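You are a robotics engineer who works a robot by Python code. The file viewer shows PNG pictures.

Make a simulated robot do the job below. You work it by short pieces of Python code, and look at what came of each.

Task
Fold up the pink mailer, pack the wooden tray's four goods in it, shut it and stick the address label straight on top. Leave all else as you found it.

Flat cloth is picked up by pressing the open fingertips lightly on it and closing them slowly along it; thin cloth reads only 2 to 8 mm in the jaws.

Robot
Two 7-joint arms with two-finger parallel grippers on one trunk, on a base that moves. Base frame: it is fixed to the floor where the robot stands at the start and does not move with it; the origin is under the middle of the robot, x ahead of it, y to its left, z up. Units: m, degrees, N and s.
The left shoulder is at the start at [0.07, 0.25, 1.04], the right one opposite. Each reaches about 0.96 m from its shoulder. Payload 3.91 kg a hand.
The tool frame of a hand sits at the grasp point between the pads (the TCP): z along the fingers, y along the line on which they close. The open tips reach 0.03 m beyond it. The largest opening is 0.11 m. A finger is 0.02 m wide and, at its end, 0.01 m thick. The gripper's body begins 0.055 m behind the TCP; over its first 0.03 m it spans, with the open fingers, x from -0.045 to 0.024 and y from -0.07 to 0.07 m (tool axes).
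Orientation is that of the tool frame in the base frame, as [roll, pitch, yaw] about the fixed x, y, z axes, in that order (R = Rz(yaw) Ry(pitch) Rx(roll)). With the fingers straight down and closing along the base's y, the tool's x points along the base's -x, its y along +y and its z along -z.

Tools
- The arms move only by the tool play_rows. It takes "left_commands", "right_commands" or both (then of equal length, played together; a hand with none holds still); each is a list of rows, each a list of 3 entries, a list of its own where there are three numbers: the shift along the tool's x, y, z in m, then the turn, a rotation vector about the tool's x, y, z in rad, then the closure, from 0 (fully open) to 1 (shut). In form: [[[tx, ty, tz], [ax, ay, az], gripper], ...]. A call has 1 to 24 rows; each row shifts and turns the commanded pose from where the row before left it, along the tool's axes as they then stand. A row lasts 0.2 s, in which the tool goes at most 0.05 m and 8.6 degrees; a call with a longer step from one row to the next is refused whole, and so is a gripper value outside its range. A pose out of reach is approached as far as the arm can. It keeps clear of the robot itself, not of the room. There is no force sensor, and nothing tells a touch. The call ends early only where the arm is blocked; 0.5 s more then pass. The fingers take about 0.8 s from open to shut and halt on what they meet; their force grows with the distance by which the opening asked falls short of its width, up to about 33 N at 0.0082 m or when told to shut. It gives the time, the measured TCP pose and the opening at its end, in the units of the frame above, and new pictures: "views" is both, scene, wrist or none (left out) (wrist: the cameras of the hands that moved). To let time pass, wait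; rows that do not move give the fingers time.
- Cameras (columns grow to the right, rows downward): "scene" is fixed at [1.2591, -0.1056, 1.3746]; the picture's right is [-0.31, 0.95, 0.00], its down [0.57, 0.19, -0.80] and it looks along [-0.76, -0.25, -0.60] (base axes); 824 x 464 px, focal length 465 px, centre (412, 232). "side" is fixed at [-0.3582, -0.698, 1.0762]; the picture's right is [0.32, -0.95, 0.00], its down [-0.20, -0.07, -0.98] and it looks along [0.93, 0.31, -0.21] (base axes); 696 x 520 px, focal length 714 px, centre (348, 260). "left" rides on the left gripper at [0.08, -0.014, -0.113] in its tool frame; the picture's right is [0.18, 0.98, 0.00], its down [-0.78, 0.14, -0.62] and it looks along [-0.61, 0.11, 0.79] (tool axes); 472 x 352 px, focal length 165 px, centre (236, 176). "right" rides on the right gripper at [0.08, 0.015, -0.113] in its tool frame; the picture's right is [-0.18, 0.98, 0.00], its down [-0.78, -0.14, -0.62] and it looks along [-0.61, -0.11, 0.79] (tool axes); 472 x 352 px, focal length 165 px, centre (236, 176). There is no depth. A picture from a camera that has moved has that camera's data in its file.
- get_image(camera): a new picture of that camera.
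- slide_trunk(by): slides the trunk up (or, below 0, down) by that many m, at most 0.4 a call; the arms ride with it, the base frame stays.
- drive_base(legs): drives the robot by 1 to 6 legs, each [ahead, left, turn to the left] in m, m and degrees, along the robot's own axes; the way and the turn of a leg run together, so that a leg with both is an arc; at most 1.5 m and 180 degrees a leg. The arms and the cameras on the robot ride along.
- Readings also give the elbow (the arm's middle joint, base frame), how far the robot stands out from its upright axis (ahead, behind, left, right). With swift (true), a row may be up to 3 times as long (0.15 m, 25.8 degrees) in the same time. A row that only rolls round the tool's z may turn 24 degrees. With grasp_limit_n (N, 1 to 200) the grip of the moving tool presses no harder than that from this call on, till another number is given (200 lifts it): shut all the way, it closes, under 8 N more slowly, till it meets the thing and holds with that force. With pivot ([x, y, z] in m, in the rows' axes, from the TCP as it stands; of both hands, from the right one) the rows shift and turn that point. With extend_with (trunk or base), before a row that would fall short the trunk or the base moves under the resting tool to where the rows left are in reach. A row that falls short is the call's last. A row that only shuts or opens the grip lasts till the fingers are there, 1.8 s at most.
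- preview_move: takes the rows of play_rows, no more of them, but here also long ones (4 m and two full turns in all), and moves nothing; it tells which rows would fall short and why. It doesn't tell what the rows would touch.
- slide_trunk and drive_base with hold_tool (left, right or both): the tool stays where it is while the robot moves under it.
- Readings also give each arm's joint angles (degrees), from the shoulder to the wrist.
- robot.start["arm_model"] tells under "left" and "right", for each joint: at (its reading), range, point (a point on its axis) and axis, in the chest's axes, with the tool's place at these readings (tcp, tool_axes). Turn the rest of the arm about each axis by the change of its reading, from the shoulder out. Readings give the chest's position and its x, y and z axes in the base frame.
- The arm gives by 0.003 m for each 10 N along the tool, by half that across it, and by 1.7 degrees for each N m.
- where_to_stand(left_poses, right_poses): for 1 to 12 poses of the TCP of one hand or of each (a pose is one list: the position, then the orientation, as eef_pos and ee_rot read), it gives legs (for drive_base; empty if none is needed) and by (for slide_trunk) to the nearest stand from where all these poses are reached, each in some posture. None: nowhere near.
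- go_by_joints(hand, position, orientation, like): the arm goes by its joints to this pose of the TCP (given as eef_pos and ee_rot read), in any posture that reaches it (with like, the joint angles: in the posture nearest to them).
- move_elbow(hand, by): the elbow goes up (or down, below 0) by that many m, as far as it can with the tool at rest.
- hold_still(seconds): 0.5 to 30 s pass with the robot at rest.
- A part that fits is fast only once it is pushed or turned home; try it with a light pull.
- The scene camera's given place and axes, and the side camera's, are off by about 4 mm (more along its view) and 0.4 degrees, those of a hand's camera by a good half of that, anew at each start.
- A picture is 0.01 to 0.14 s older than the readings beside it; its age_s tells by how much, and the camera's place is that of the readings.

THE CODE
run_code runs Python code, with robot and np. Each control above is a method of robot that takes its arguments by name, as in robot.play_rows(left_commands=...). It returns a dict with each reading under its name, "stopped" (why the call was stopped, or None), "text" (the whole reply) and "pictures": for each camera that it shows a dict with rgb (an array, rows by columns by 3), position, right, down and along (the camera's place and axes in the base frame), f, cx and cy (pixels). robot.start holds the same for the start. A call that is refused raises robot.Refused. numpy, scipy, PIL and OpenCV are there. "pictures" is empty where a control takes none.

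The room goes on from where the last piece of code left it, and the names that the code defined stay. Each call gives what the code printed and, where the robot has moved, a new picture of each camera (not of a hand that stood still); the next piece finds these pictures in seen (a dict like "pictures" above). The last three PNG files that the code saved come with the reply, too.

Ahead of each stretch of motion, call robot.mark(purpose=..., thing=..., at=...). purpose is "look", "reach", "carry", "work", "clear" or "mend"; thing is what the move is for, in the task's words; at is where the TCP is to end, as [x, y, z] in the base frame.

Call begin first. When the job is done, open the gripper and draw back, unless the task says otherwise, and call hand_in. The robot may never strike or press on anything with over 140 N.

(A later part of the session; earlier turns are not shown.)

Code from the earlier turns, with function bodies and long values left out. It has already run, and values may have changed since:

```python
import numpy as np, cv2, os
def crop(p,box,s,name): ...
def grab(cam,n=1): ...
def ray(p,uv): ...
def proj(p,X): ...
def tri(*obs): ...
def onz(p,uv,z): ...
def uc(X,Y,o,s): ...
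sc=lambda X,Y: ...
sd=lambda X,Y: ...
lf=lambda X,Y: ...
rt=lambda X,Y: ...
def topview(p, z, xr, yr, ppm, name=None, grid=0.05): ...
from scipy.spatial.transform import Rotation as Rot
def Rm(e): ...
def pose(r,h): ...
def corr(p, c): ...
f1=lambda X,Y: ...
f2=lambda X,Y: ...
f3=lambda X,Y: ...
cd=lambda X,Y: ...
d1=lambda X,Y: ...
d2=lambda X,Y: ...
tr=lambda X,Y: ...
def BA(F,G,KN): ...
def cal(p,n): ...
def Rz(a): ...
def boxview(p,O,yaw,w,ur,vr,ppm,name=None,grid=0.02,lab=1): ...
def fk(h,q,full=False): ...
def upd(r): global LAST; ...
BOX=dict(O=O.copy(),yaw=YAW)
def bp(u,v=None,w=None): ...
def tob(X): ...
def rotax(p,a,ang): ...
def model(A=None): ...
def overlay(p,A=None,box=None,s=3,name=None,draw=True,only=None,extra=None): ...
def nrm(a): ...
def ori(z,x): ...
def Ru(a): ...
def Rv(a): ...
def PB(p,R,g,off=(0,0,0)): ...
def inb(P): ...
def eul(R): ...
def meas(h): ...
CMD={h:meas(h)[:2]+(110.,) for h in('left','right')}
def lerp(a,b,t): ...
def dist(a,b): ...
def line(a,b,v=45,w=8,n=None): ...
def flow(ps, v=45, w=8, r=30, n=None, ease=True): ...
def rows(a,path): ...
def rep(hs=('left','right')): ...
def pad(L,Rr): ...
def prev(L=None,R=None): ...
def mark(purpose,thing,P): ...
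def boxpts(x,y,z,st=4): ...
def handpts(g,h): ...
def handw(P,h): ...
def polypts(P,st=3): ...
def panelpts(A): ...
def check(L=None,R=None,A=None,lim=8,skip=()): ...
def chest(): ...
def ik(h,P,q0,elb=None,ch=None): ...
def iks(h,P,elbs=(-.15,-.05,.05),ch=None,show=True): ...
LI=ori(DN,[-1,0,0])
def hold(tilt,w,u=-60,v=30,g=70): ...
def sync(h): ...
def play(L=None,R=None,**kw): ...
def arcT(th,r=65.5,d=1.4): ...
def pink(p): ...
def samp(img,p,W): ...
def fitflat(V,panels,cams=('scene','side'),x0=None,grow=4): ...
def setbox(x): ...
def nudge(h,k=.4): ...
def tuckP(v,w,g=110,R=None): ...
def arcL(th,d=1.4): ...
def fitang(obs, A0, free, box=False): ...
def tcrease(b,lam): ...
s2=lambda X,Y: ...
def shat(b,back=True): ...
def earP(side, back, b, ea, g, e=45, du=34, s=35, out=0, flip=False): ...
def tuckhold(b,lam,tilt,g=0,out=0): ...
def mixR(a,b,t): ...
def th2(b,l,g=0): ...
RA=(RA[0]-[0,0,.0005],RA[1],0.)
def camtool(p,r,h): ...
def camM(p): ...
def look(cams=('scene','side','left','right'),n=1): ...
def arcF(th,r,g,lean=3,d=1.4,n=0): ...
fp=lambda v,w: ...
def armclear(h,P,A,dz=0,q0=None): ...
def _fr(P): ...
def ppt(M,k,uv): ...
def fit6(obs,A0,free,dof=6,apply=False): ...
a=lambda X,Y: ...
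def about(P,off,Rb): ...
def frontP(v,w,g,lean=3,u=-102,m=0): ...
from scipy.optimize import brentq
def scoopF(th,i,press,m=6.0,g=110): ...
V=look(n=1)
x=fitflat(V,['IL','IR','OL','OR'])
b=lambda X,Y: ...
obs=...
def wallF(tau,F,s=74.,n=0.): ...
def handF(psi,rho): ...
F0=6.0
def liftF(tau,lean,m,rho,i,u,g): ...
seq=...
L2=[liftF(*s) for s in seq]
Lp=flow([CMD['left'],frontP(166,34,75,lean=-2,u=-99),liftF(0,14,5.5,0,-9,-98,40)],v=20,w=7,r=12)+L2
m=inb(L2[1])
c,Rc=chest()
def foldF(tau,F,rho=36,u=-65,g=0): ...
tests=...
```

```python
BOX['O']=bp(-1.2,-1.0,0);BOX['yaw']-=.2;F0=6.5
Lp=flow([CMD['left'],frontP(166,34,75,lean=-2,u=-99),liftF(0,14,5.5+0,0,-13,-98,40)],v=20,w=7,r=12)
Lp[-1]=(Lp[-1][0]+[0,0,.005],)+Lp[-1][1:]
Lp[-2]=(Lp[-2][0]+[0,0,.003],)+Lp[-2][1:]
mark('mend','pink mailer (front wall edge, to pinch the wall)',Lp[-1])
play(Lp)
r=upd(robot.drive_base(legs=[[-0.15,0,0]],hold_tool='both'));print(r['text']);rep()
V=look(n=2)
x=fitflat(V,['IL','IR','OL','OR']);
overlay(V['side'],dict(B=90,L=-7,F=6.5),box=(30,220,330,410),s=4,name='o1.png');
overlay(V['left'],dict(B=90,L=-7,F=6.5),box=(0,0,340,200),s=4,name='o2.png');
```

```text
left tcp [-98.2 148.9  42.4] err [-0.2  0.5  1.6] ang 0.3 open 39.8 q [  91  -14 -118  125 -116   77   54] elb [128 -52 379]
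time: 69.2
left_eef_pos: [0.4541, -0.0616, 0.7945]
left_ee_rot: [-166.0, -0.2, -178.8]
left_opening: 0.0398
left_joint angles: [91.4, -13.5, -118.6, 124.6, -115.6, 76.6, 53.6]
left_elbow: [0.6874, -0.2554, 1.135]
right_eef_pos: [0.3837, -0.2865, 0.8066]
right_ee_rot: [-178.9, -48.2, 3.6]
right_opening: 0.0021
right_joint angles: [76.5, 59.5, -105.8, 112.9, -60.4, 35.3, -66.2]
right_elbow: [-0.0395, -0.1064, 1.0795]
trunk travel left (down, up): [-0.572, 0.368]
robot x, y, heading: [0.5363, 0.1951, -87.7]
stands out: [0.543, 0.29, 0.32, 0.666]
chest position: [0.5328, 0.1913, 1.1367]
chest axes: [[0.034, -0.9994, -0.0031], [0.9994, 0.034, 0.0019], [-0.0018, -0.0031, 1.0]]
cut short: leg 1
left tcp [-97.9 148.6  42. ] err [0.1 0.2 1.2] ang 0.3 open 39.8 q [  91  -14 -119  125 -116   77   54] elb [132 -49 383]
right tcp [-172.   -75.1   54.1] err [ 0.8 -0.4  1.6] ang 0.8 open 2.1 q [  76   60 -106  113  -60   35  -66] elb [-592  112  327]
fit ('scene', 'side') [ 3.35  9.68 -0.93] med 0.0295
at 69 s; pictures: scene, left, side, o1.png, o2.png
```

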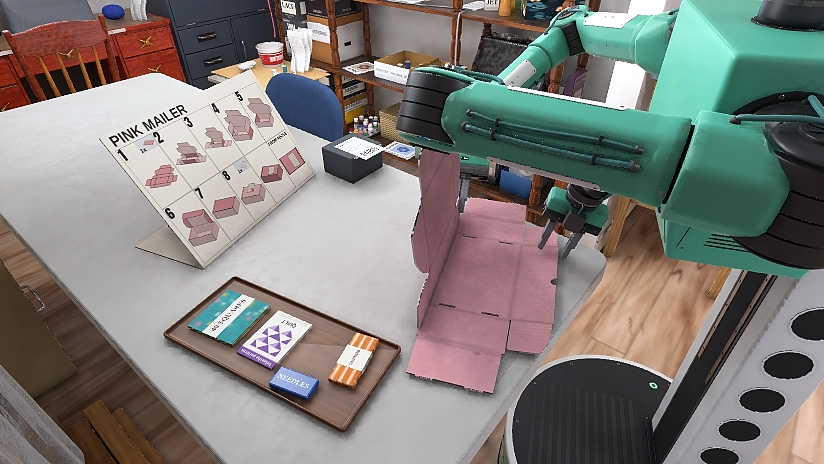

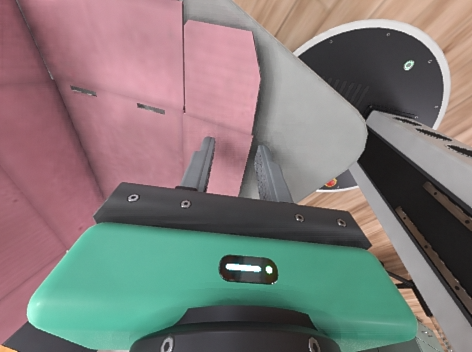

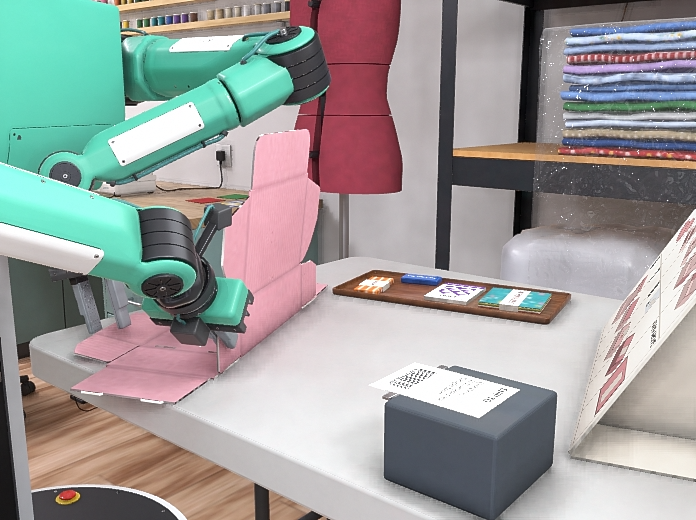

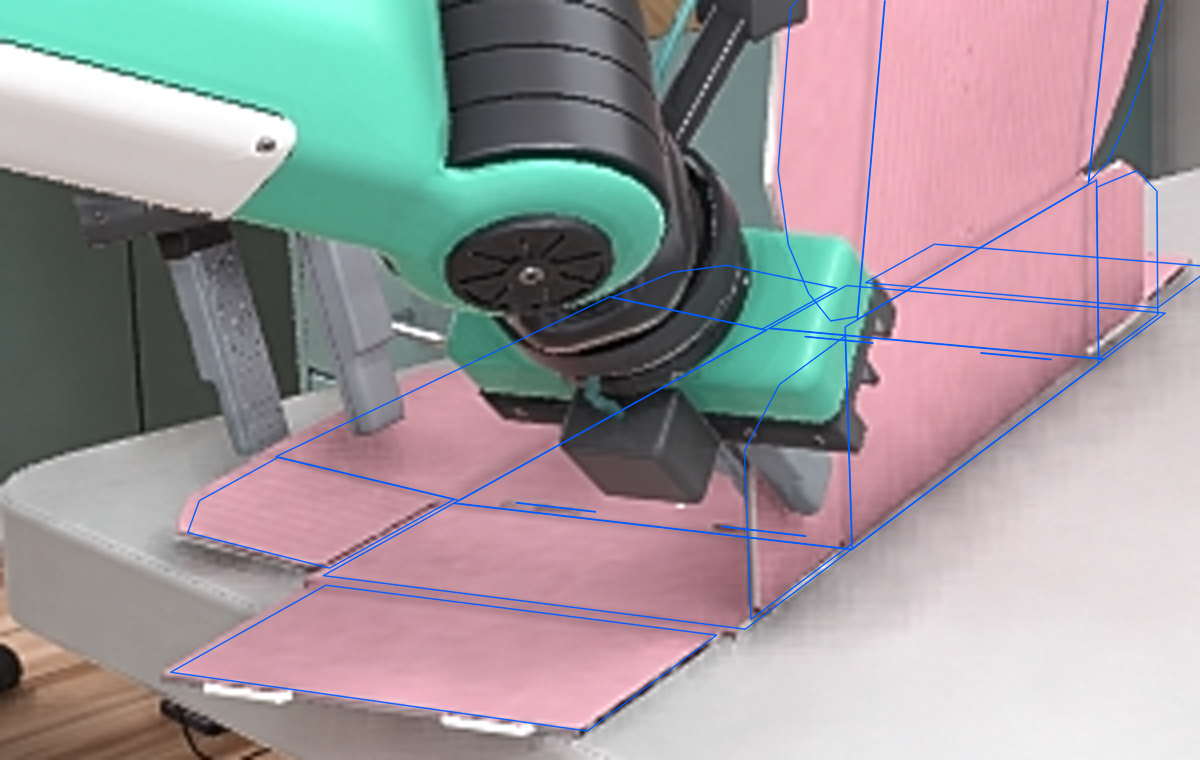

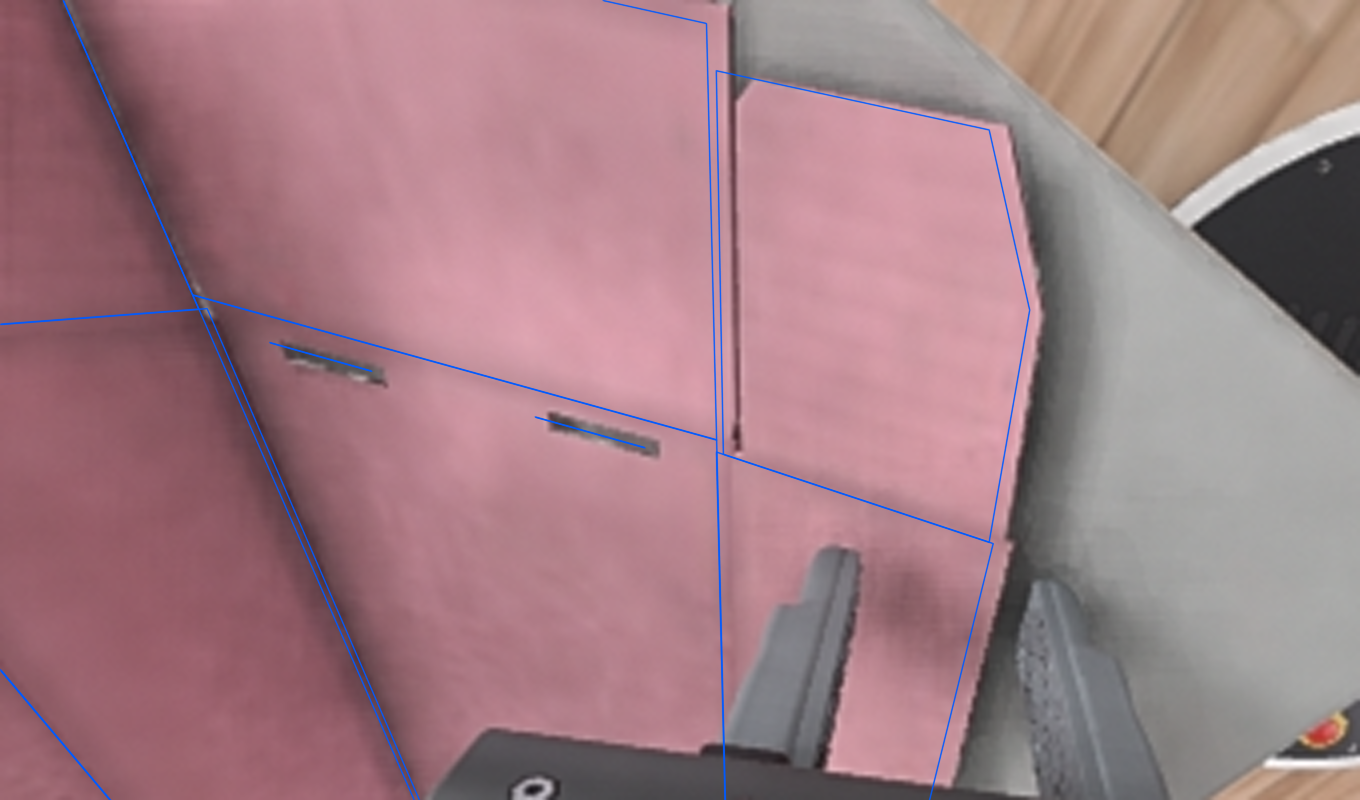

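```python
mark('reach','pink mailer (room for the wrist at the front wall)',CMD['right'])
r=upd(robot.drive_base(legs=[[-0.14,0,0]],hold_tool='right'));print(r['stopped'],r['text']);rep()
```

```text
None time: 72.7
left_eef_pos: [0.45, 0.0787, 0.7933]
left_ee_rot: [-166.0, -0.2, -178.8]
left_opening: 0.0398
left_joint angles: [91.3, -13.6, -118.6, 124.6, -115.7, 76.7, 53.7]
left_elbow: [0.6833, -0.1165, 1.1393]
right_eef_pos: [0.3837, -0.2863, 0.8067]
right_ee_rot: [-178.6, -48.1, 3.3]
right_opening: 0.0021
right_joint angles: [75.0, 46.7, -97.6, 86.8, -49.5, 48.5, -76.8]
right_elbow: [0.0135, -0.0306, 1.0613]
trunk travel left (down, up): [-0.572, 0.368]
robot x, y, heading: [0.5266, 0.3352, -87.8]
stands out: [0.678, 0.29, 0.32, 0.606]
chest position: [0.5284, 0.3298, 1.1365]
chest axes: [[0.0342, -0.9994, -0.0037], [0.9994, 0.0342, 0.0017], [-0.0015, -0.0038, 1.0]]
left tcp [-99.7 289.   40.8] err [ -1.7 140.6  -0. ] ang 0.3 open 39.8 q [  91  -14 -119  125 -116   77   54] elb [130  90 387]
right tcp [-172.   -74.9   54.2] err [ 0.8 -0.2  1.7] ang 1.0 open 2.1 q [ 75  47 -98  87 -50  48 -77] elb [-538  187  309]
at 73 s; pictures: scene, left, side
```

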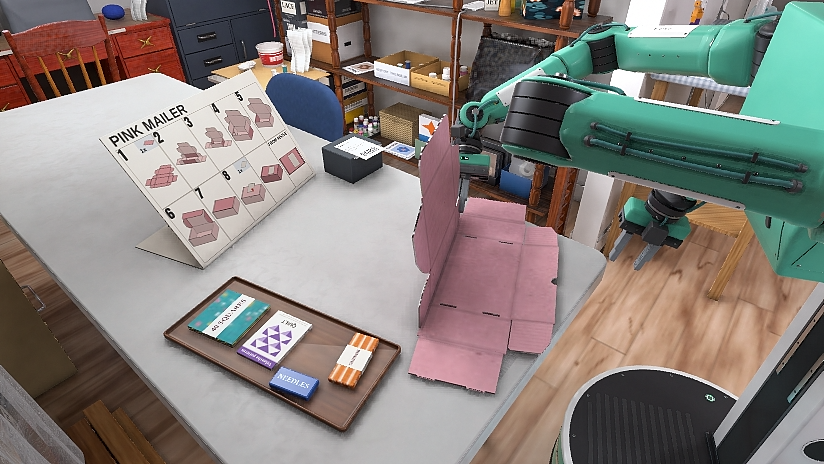

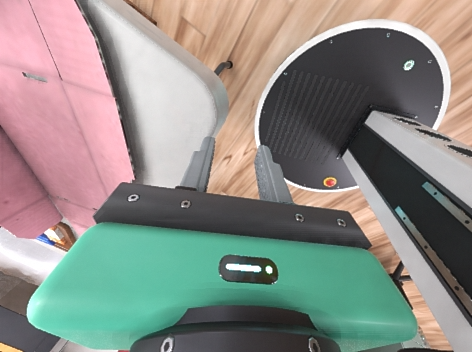

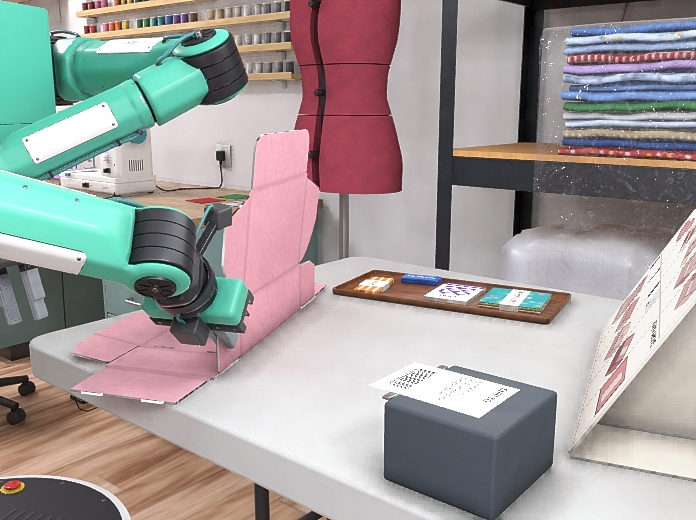

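```python
sync('left');m=meas('right');CMD['right']=(m[0]-[0,0,.001],m[1],0.)
V=look(('scene','side'),2);x=fitflat(V,['IL','IR','OL','OR']);setbox(x)
def up(P,mm): return (P[0]+[0,0,mm/1000],P[1],P[2])
Lp=flow([CMD['left'],up(liftF(0,14,5.5,0,-12,-95,40),7)],v=40)
mark('reach','pink mailer (front wall edge)',Lp[-1])
play(Lp)
V=look(n=2)
crop(V['left'],(0,0,340,200),4,'o1.png');crop(V['scene'],(380,180,580,400),5,'o2.png');crop(V['side'],(60,280,340,410),5,'o3.png')
```

```text
fit ('scene', 'side') [ 2.43 10.8  -0.51] med 0.0277
left tcp [-95.6 147.2  42.9] err [-0.6 -0.2  0.2] ang 0.3 open 39.8 q [  95   -3 -119  112 -110   68   32] elb [204  68 410]
at 74 s; pictures: scene, left, side, o1.png, o2.png, o3.png
```

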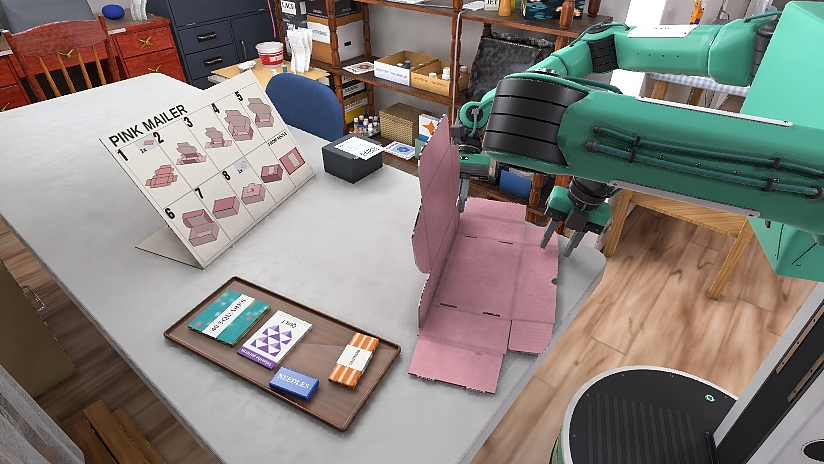

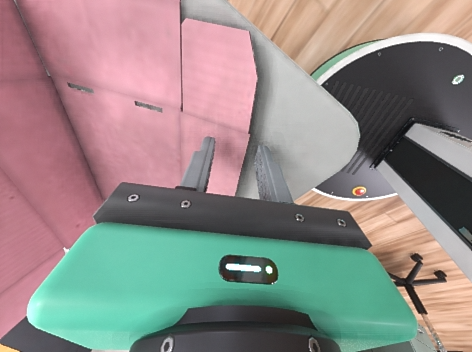

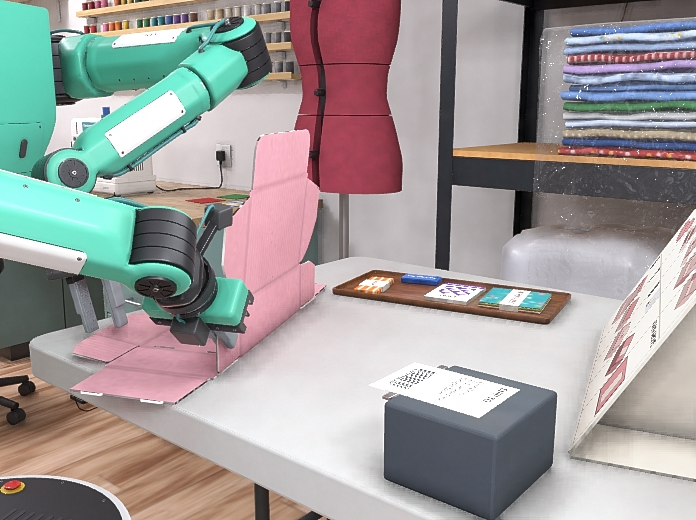

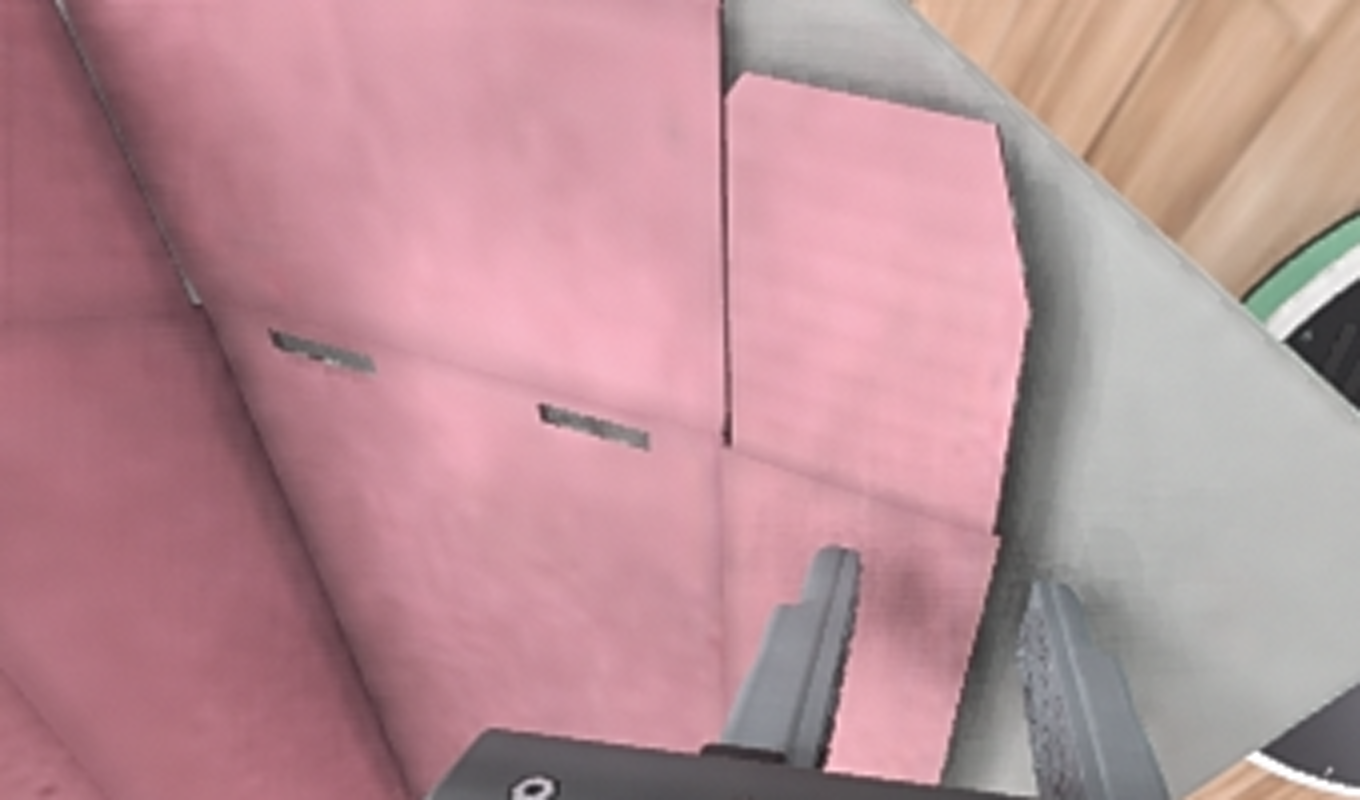

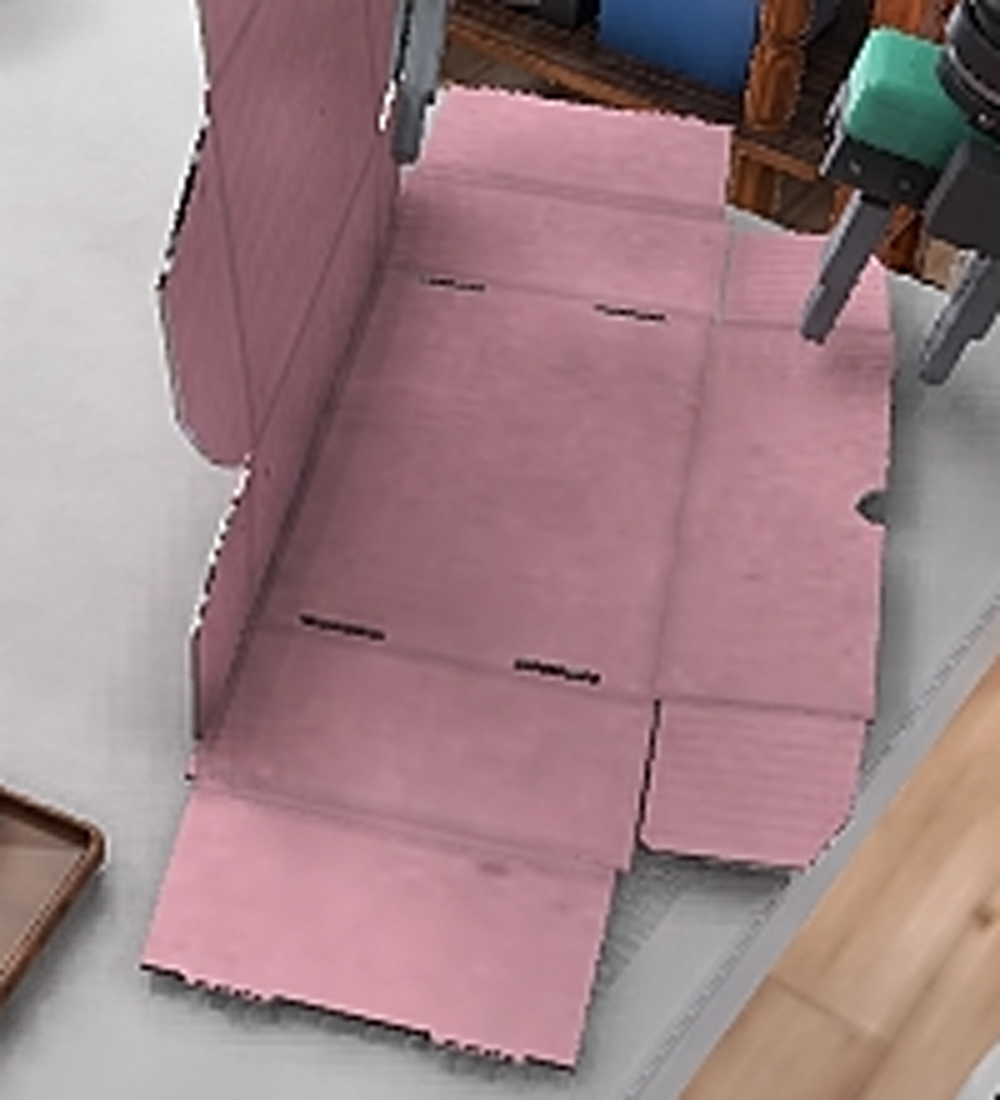

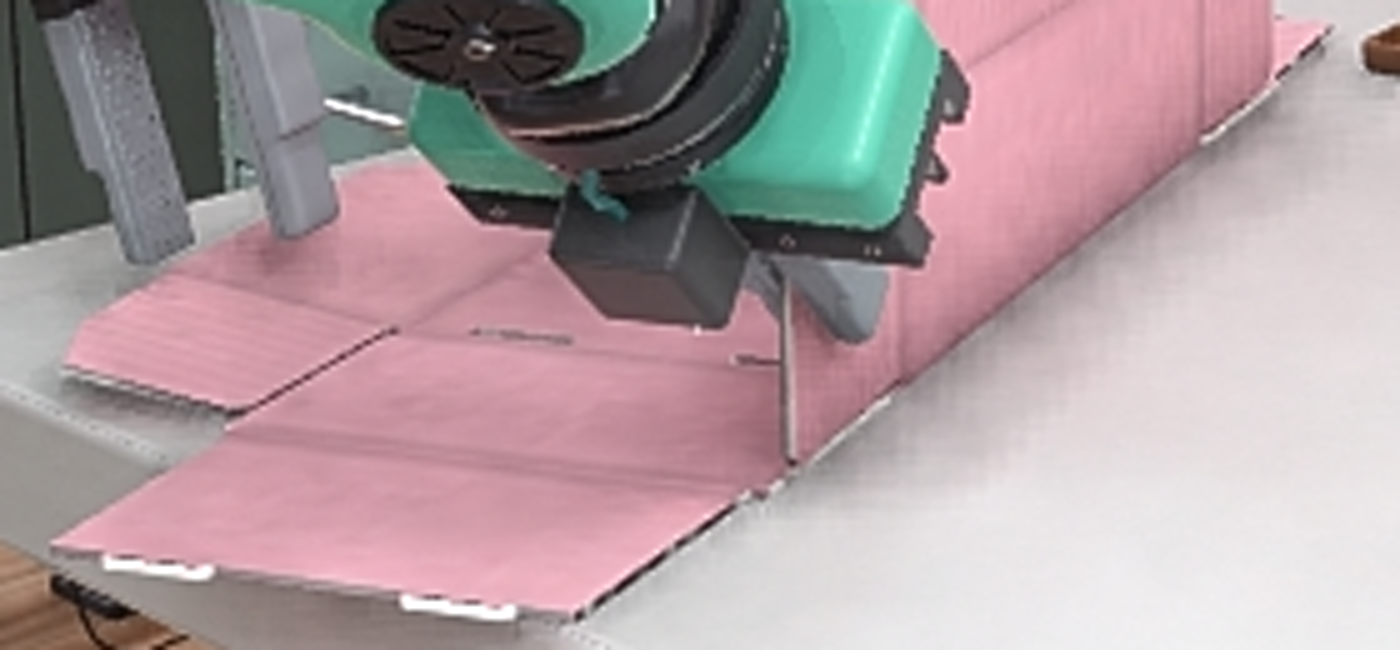

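```python
c=lambda X,Y:(V['left'],uc(X,Y,(0,0),4));a=lambda X,Y:(V['scene'],uc(X,Y,(380,180),5));b=lambda X,Y:(V['side'],uc(X,Y,(60,280),5))
obs=[(*c(727,445),'base',(-113.3,76.5)),(*c(322,351),'base',(-109.3,-39.5)),(*c(595,426),'base',(-109.3,39.5)),(*c(1000,537),'F',(-113.3,149)),(*c(996,125),'EFR',(-183,131)),
(*a(452,284),'base',(-109.3,-39.5)),(*a(630,313),'base',(-109.3,39.5)),(*a(343,628),'base',(109.3,-39.5)),(*a(557,672),'base',(109.3,39.5)),(*a(657,702),'base',(113.3,76.5)),(*a(874,718),'F',(113.3,149)),(*a(142,963),'IL',(271.5,-69)),(*a(576,1066),'IL',(271.5,69)),
(*b(399,329),'base',(-113.3,76.5)),(*b(170,270),'F',(-113.3,149)),(*b(52,545),'IR',(-271.5,69)),(*b(577,612),'IR',(-271.5,-69)),(*b(62,366),'EFR',(-183,131))]
A,x6=fit6(obs,dict(F=6),['F','OL','OR'],apply=True)
R=Rot.from_rotvec(np.radians([x6[3],x6[4],0])).as_matrix()
for k,uv in(('base',(-113,-75)),('base',(113,-75)),('base',(-113,75)),('base',(113,75)),('F',(-95,149))): print(k,uv,np.round(R@ppt(model(A),k,uv)+[0,0,x6[2]],1))
F0=6.3
seq=[(0,14,5.5,0,-5,-95,40),(0,14,5.5,0,0,-95,40),(0,14,5.5,0,2.5,-95,40),(1.5,16,5.5,0,3,-95,40),(4.5,20,5.5,0,3,-95,40),(8.5,25,5.5,0,3,-95,40),(13.5,31,5.5,0,3,-95,40),(19,37,7,0,2,-95,40),(23,42,14,0,1,-95,40),(27,46,23,0,0,-94,40),(30,49,33,0,0,-93,34),(32,51,42,0,0,-92,27),(32,51.7,49,0,0,-91,20),(32,51.7,52,0,0,-90,14)]
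Lp=[liftF(*s) for s in seq]
def foldF(tau,F,g=0,u=-90,dep=52): return PB(wallF(tau,F)+[u,0,0],handF(tau+F,0),g,off=(0,0,30-dep))
prev(Lp+[foldF(32,6.3),foldF(20,25),foldF(2,70),foldF(0,105)])
```

```text
t [0.3 0.6 0. ] rot [-0.27 -0.14 -0.03] {'F': 7.9, 'OL': 0.3, 'OR': 0.1} 
res [ 0.4  0.3  0.5  0.4  0.1  0.  -0.6 -0.3 -0.7 -0.2 -0.3 -0.3  0.1 -0.1  0.  -0.1 -0.  -0.3  0.4 -0.5 -0.6  0.8  0.  -0.1  0.1  0.2 -0.5 -0.3 -0.1
  0.  -0.7  0.1 -0.2 -0.   0.6  0. ]
base (-113, -75) [-113.   -75.     0.1]
base (113, -75) [113.  -75.    0.7]
base (-113, 75) [-113.    75.    -0.6]
base (113, 75) [113.  75.  -0.]
F (-95, 149) [-95.  148.2   9.3]
preview: every row is in reach
at 74 s; pictures: scene, side
```

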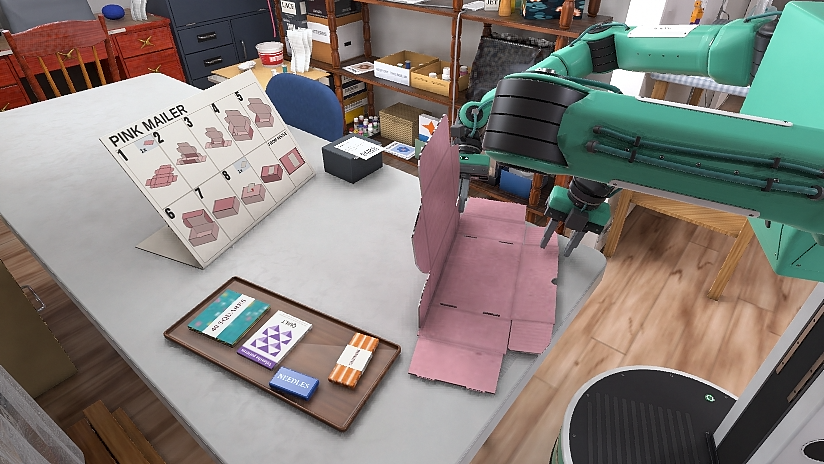

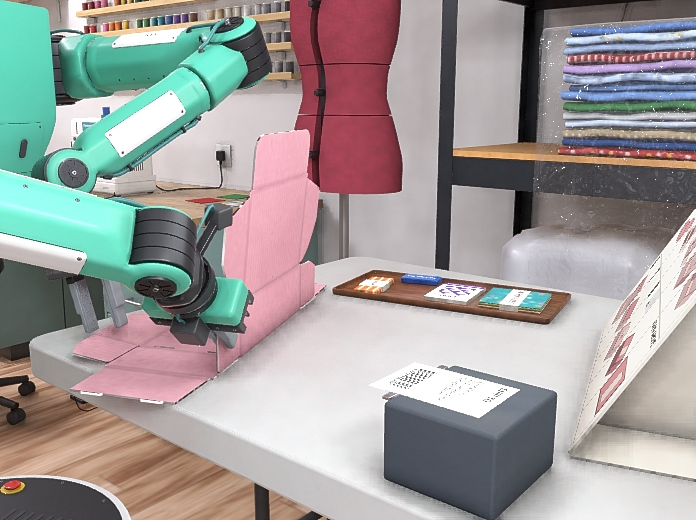

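```python
F0=7.4
seq=[(0,14,7,0,-5,-95,40),(0,14,7,0,0,-95,40),(0,14,7,0,2.5,-95,40),(1.5,16,7,0,3,-95,40),(4.5,20,7,0,3,-95,40),(8.5,25,7,0,3,-95,40),(13.5,31,7,0,3,-95,40),(19,37,8,0,2,-95,40),(23,42,15,0,1,-95,40),(27,46,24,0,0,-94,40),(30,48.5,34,0,0,-93,34),(32,50,43,0,0,-92,27),(32,50.6,50,0,0,-91,20),(32,50.6,52,0,0,-90,14)]
Lp=[liftF(*s) for s in seq]
mark('reach','pink mailer (get the front wall between the jaws)',Lp[-1])
play(Lp);rep(['right'])
V=look(n=2)
crop(V['left'],(100,40,380,220),4,'o1.png');crop(V['scene'],(380,140,620,400),4,'o2.png');crop(V['side'],(40,200,340,410),4,'o3.png')
```

```text
left tcp [-89.3  86.6 115.9] err [ 0.7 -2.5  0.2] ang 0.3 open 14.5 q [ 105  -11 -124  118 -133   87   51] elb [156  85 470]
right tcp [-172.8  -79.3   54.6] err [-0.3 -0.2  1.4] ang 0.3 open 2.1 q [ 75  47 -98  87 -49  48 -77] elb [-533  190  309]
at 77 s; pictures: scene, left, side, o1.png, o2.png, o3.png
```

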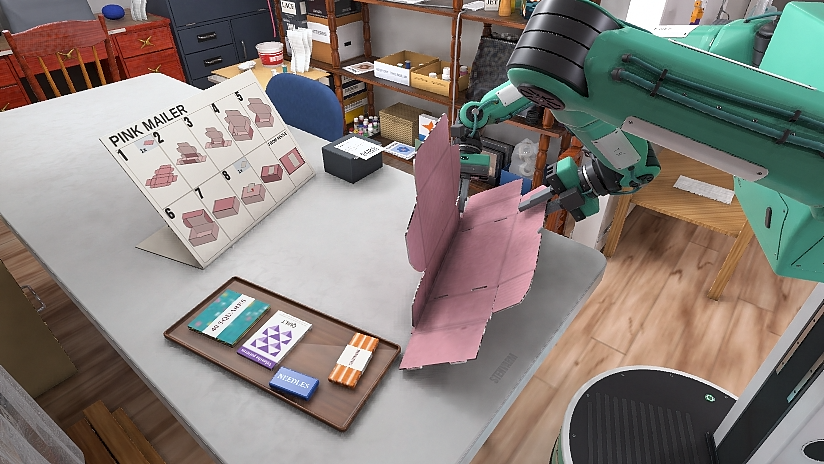

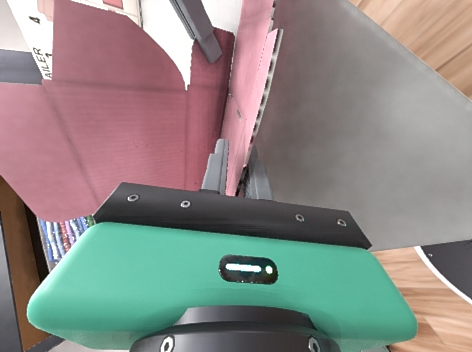

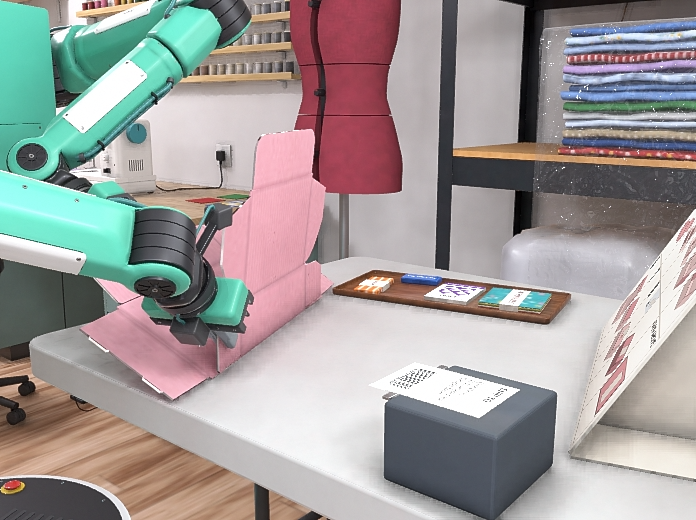

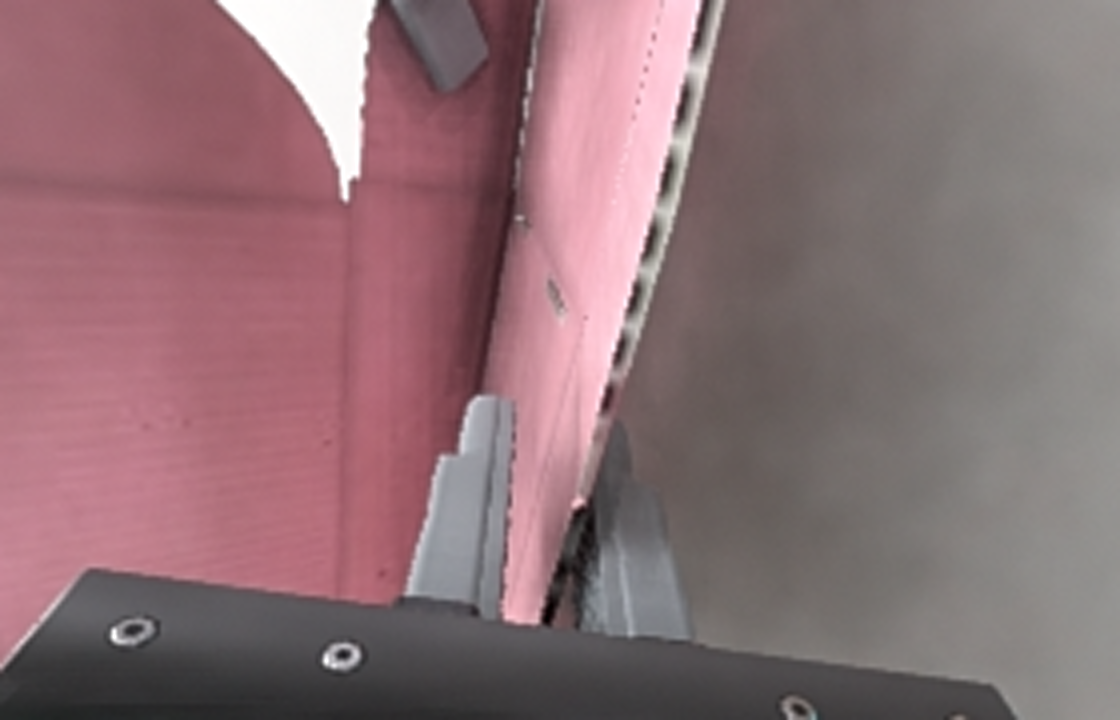

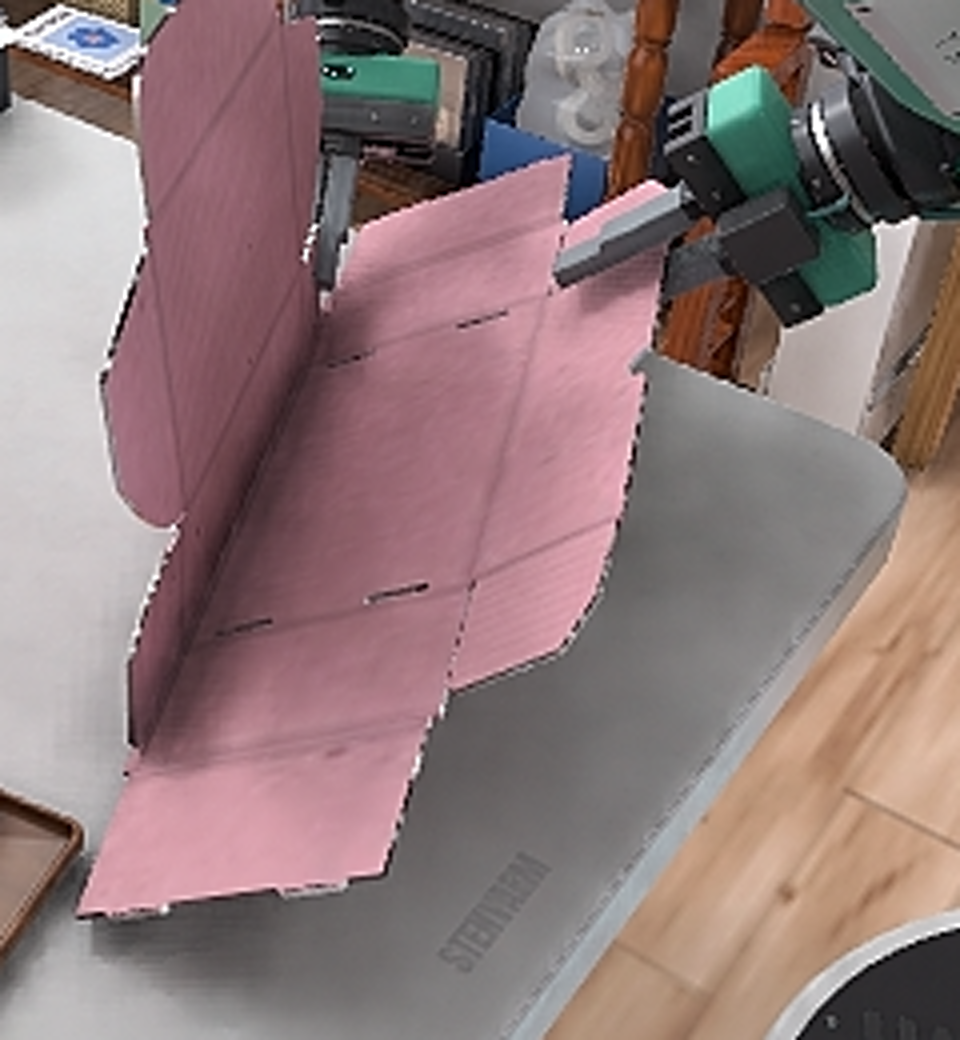

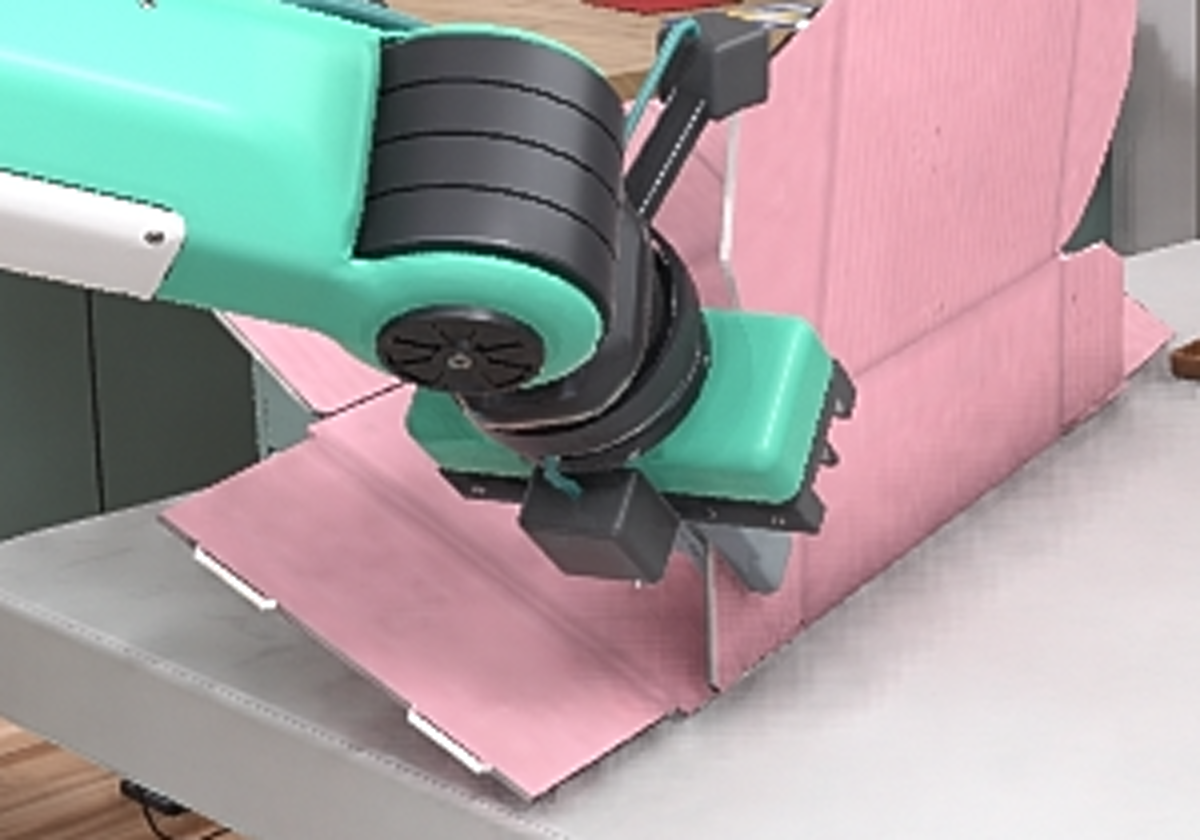

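```python
nudge('left',.6)
mark('work','pink mailer (fold the front wall)',foldF(0,105))
play([foldF(32,7.4,g=8,dep=53),foldF(32,7.4,g=0,dep=53),foldF(32,7.4,g=0,dep=53)])
play([foldF(t,f,dep=53) for t,f in((30.5,11),(28.5,17),(26,23),(22,32),(17,43))]);rep(['right'])
V=look(n=1)
crop(V['scene'],(380,140,620,400),4,'o2.png');crop(V['side'],(40,200,340,410),4,'o3.png')
```

```text
left tcp [-90.8  92.4 110.5] err [-0.8  0.6 -0.2] ang 0.7 open 2.8 q [ 104  -11 -124  118 -133   88   51] elb [149  86 471]
left tcp [-91.3  94.9  87. ] err [-1.3  0.6  0.2] ang 0.8 open 2.8 q [ 101   -4 -120  114 -120   75   38] elb [196  73 452]
right tcp [-172.5  -77.4   54.4] err [-0.   1.7  1.2] ang 0.7 open 2.1 q [ 75  47 -98  87 -50  49 -76] elb [-529  190  310]
at 79 s; pictures: scene, left, side, o2.png, o3.png
```

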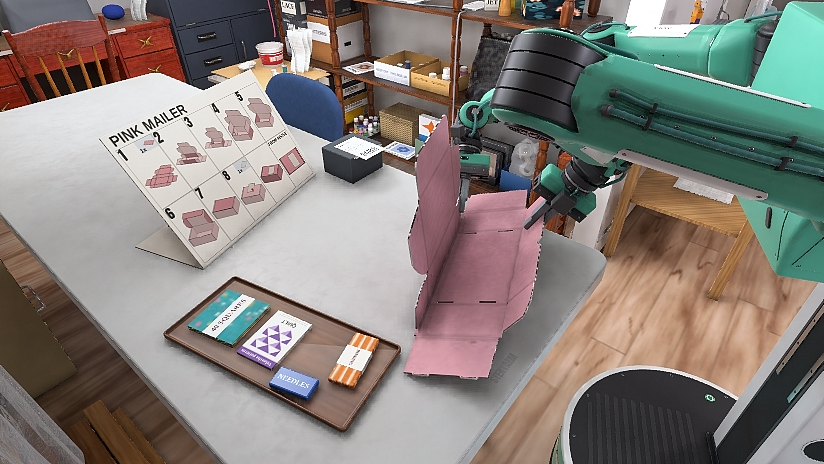

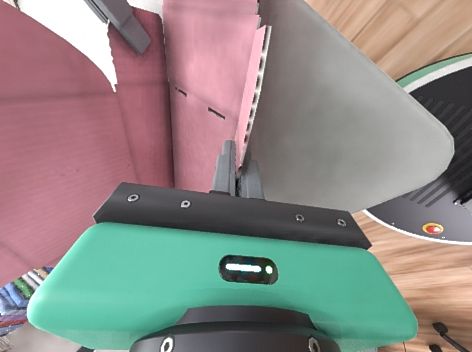

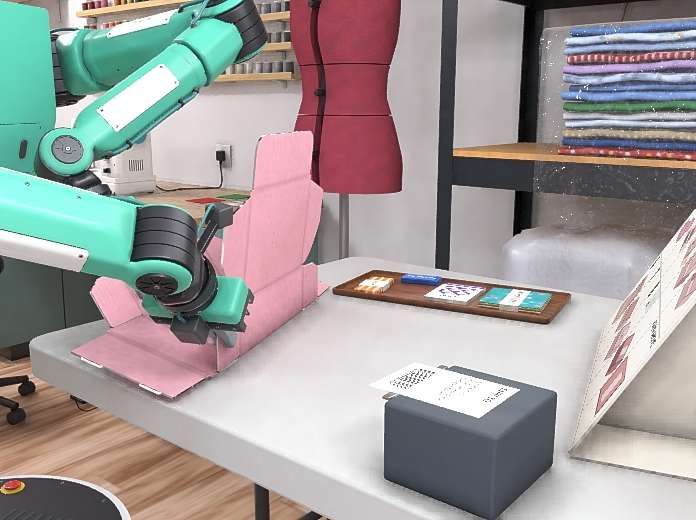

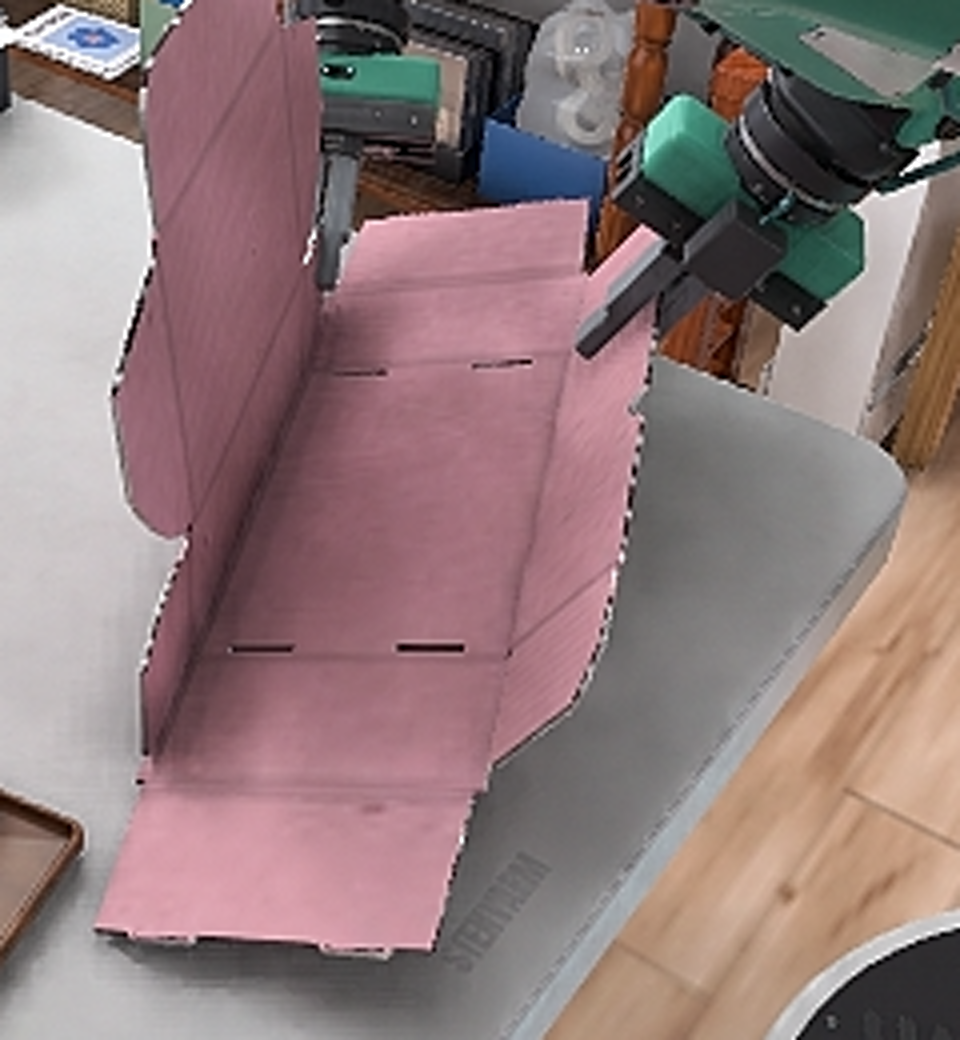

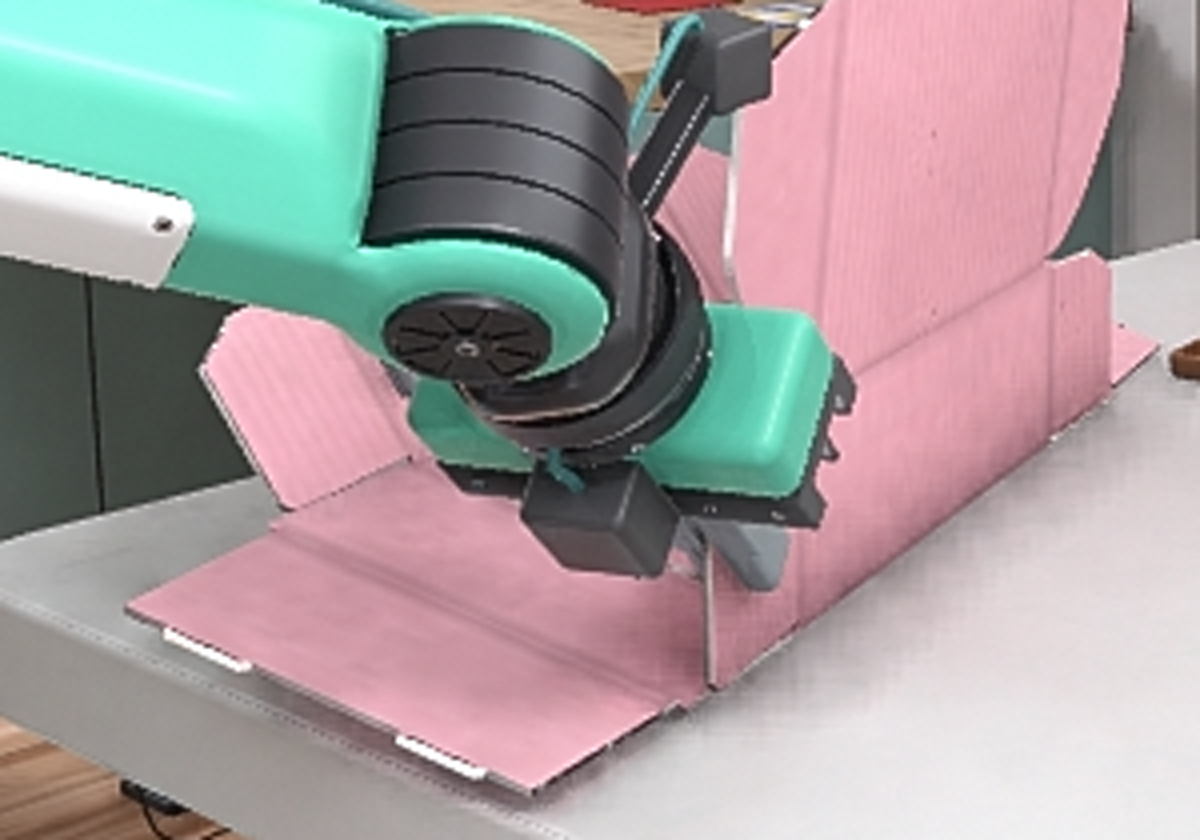

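```python
def pushF(F,rho,lean,g,u=-90): return PB(wallF(0,F,rho,1.4)+[u,0,0],Ru(-lean)@LI,g,off=(0,g/2,30))
k1=[(12,55),(7,67),(3,78),(0,89),(0,97),(0,105),(0,111)]
L1=[foldF(t,f,dep=53) for t,f in k1]
k2=[(111,24,-19,16),(113,33,-13,30),(117,42,-7,44),(124,47,-1,44),(132,48,4,44),(140,48,8,44),(145,48,10,44),(147,48,10,44)]
L2=[pushF(*k) for k in k2]
As=[dict(B=90,L=-7,F=f) for t,f in k1[3:]]+[dict(B=90,L=-7,F=k[0]) for k in k2]
check(L1[3:]+L2,None,As,lim=12,skip=('EBR',));prev(L1+L2)
print([tuple(np.round(dist(a,b)).astype(int).tolist()) for a,b in zip(([CMD['left']]+L1+L2)[:-1],L1+L2)])
```

```text
clear: {'L-R': (30.8, 3), ('L', 'f+', 'F'): (0.3, 0), ('L', 'f-', 'F'): (0.3, 0)}
preview: every row is in reach
[(10, 7), (11, 7), (10, 7), (10, 8), (7, 8), (7, 8), (5, 6), (6, 2), (12, 6), (13, 6), (6, 6), (4, 5), (4, 4), (3, 2), (2, 0)]
at 79 s; pictures: scene, side
```

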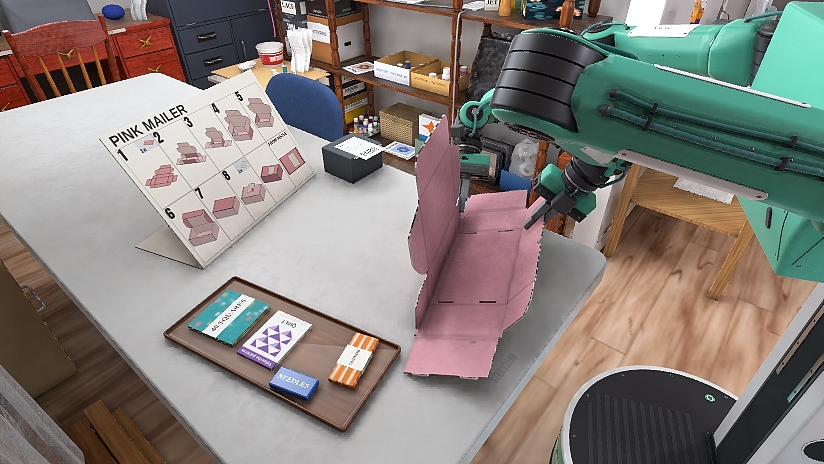

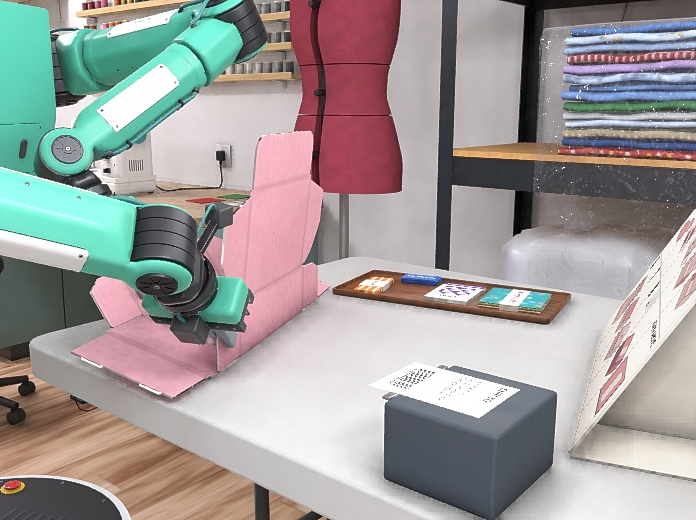

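```python
mark('work','pink mailer (over-bend the front wall)',L2[-1])
play(L1+L2);rep(['right'])
V=look(n=1)
overlay(V['scene'],dict(B=90,L=-7,F=147),box=(380,140,620,400),s=4,name='o2.png');overlay(V['side'],dict(B=90,L=-7,F=147),box=(40,200,340,410),s=4,name='o3.png');
```

```text
left tcp [-90.   22.6  63.9] err [0.  3.2 4.5] ang 0.6 open 44.7 q [  96    2 -117   96  -97   64    6] elb [240  66 418]
right tcp [-173.2  -79.4   54.7] err [-0.7 -0.4  1.5] ang 0.8 open 2.1 q [ 75  47 -98  87 -50  48 -76] elb [-534  193  311]
at 83 s; pictures: scene, left, side, o2.png, o3.png
```

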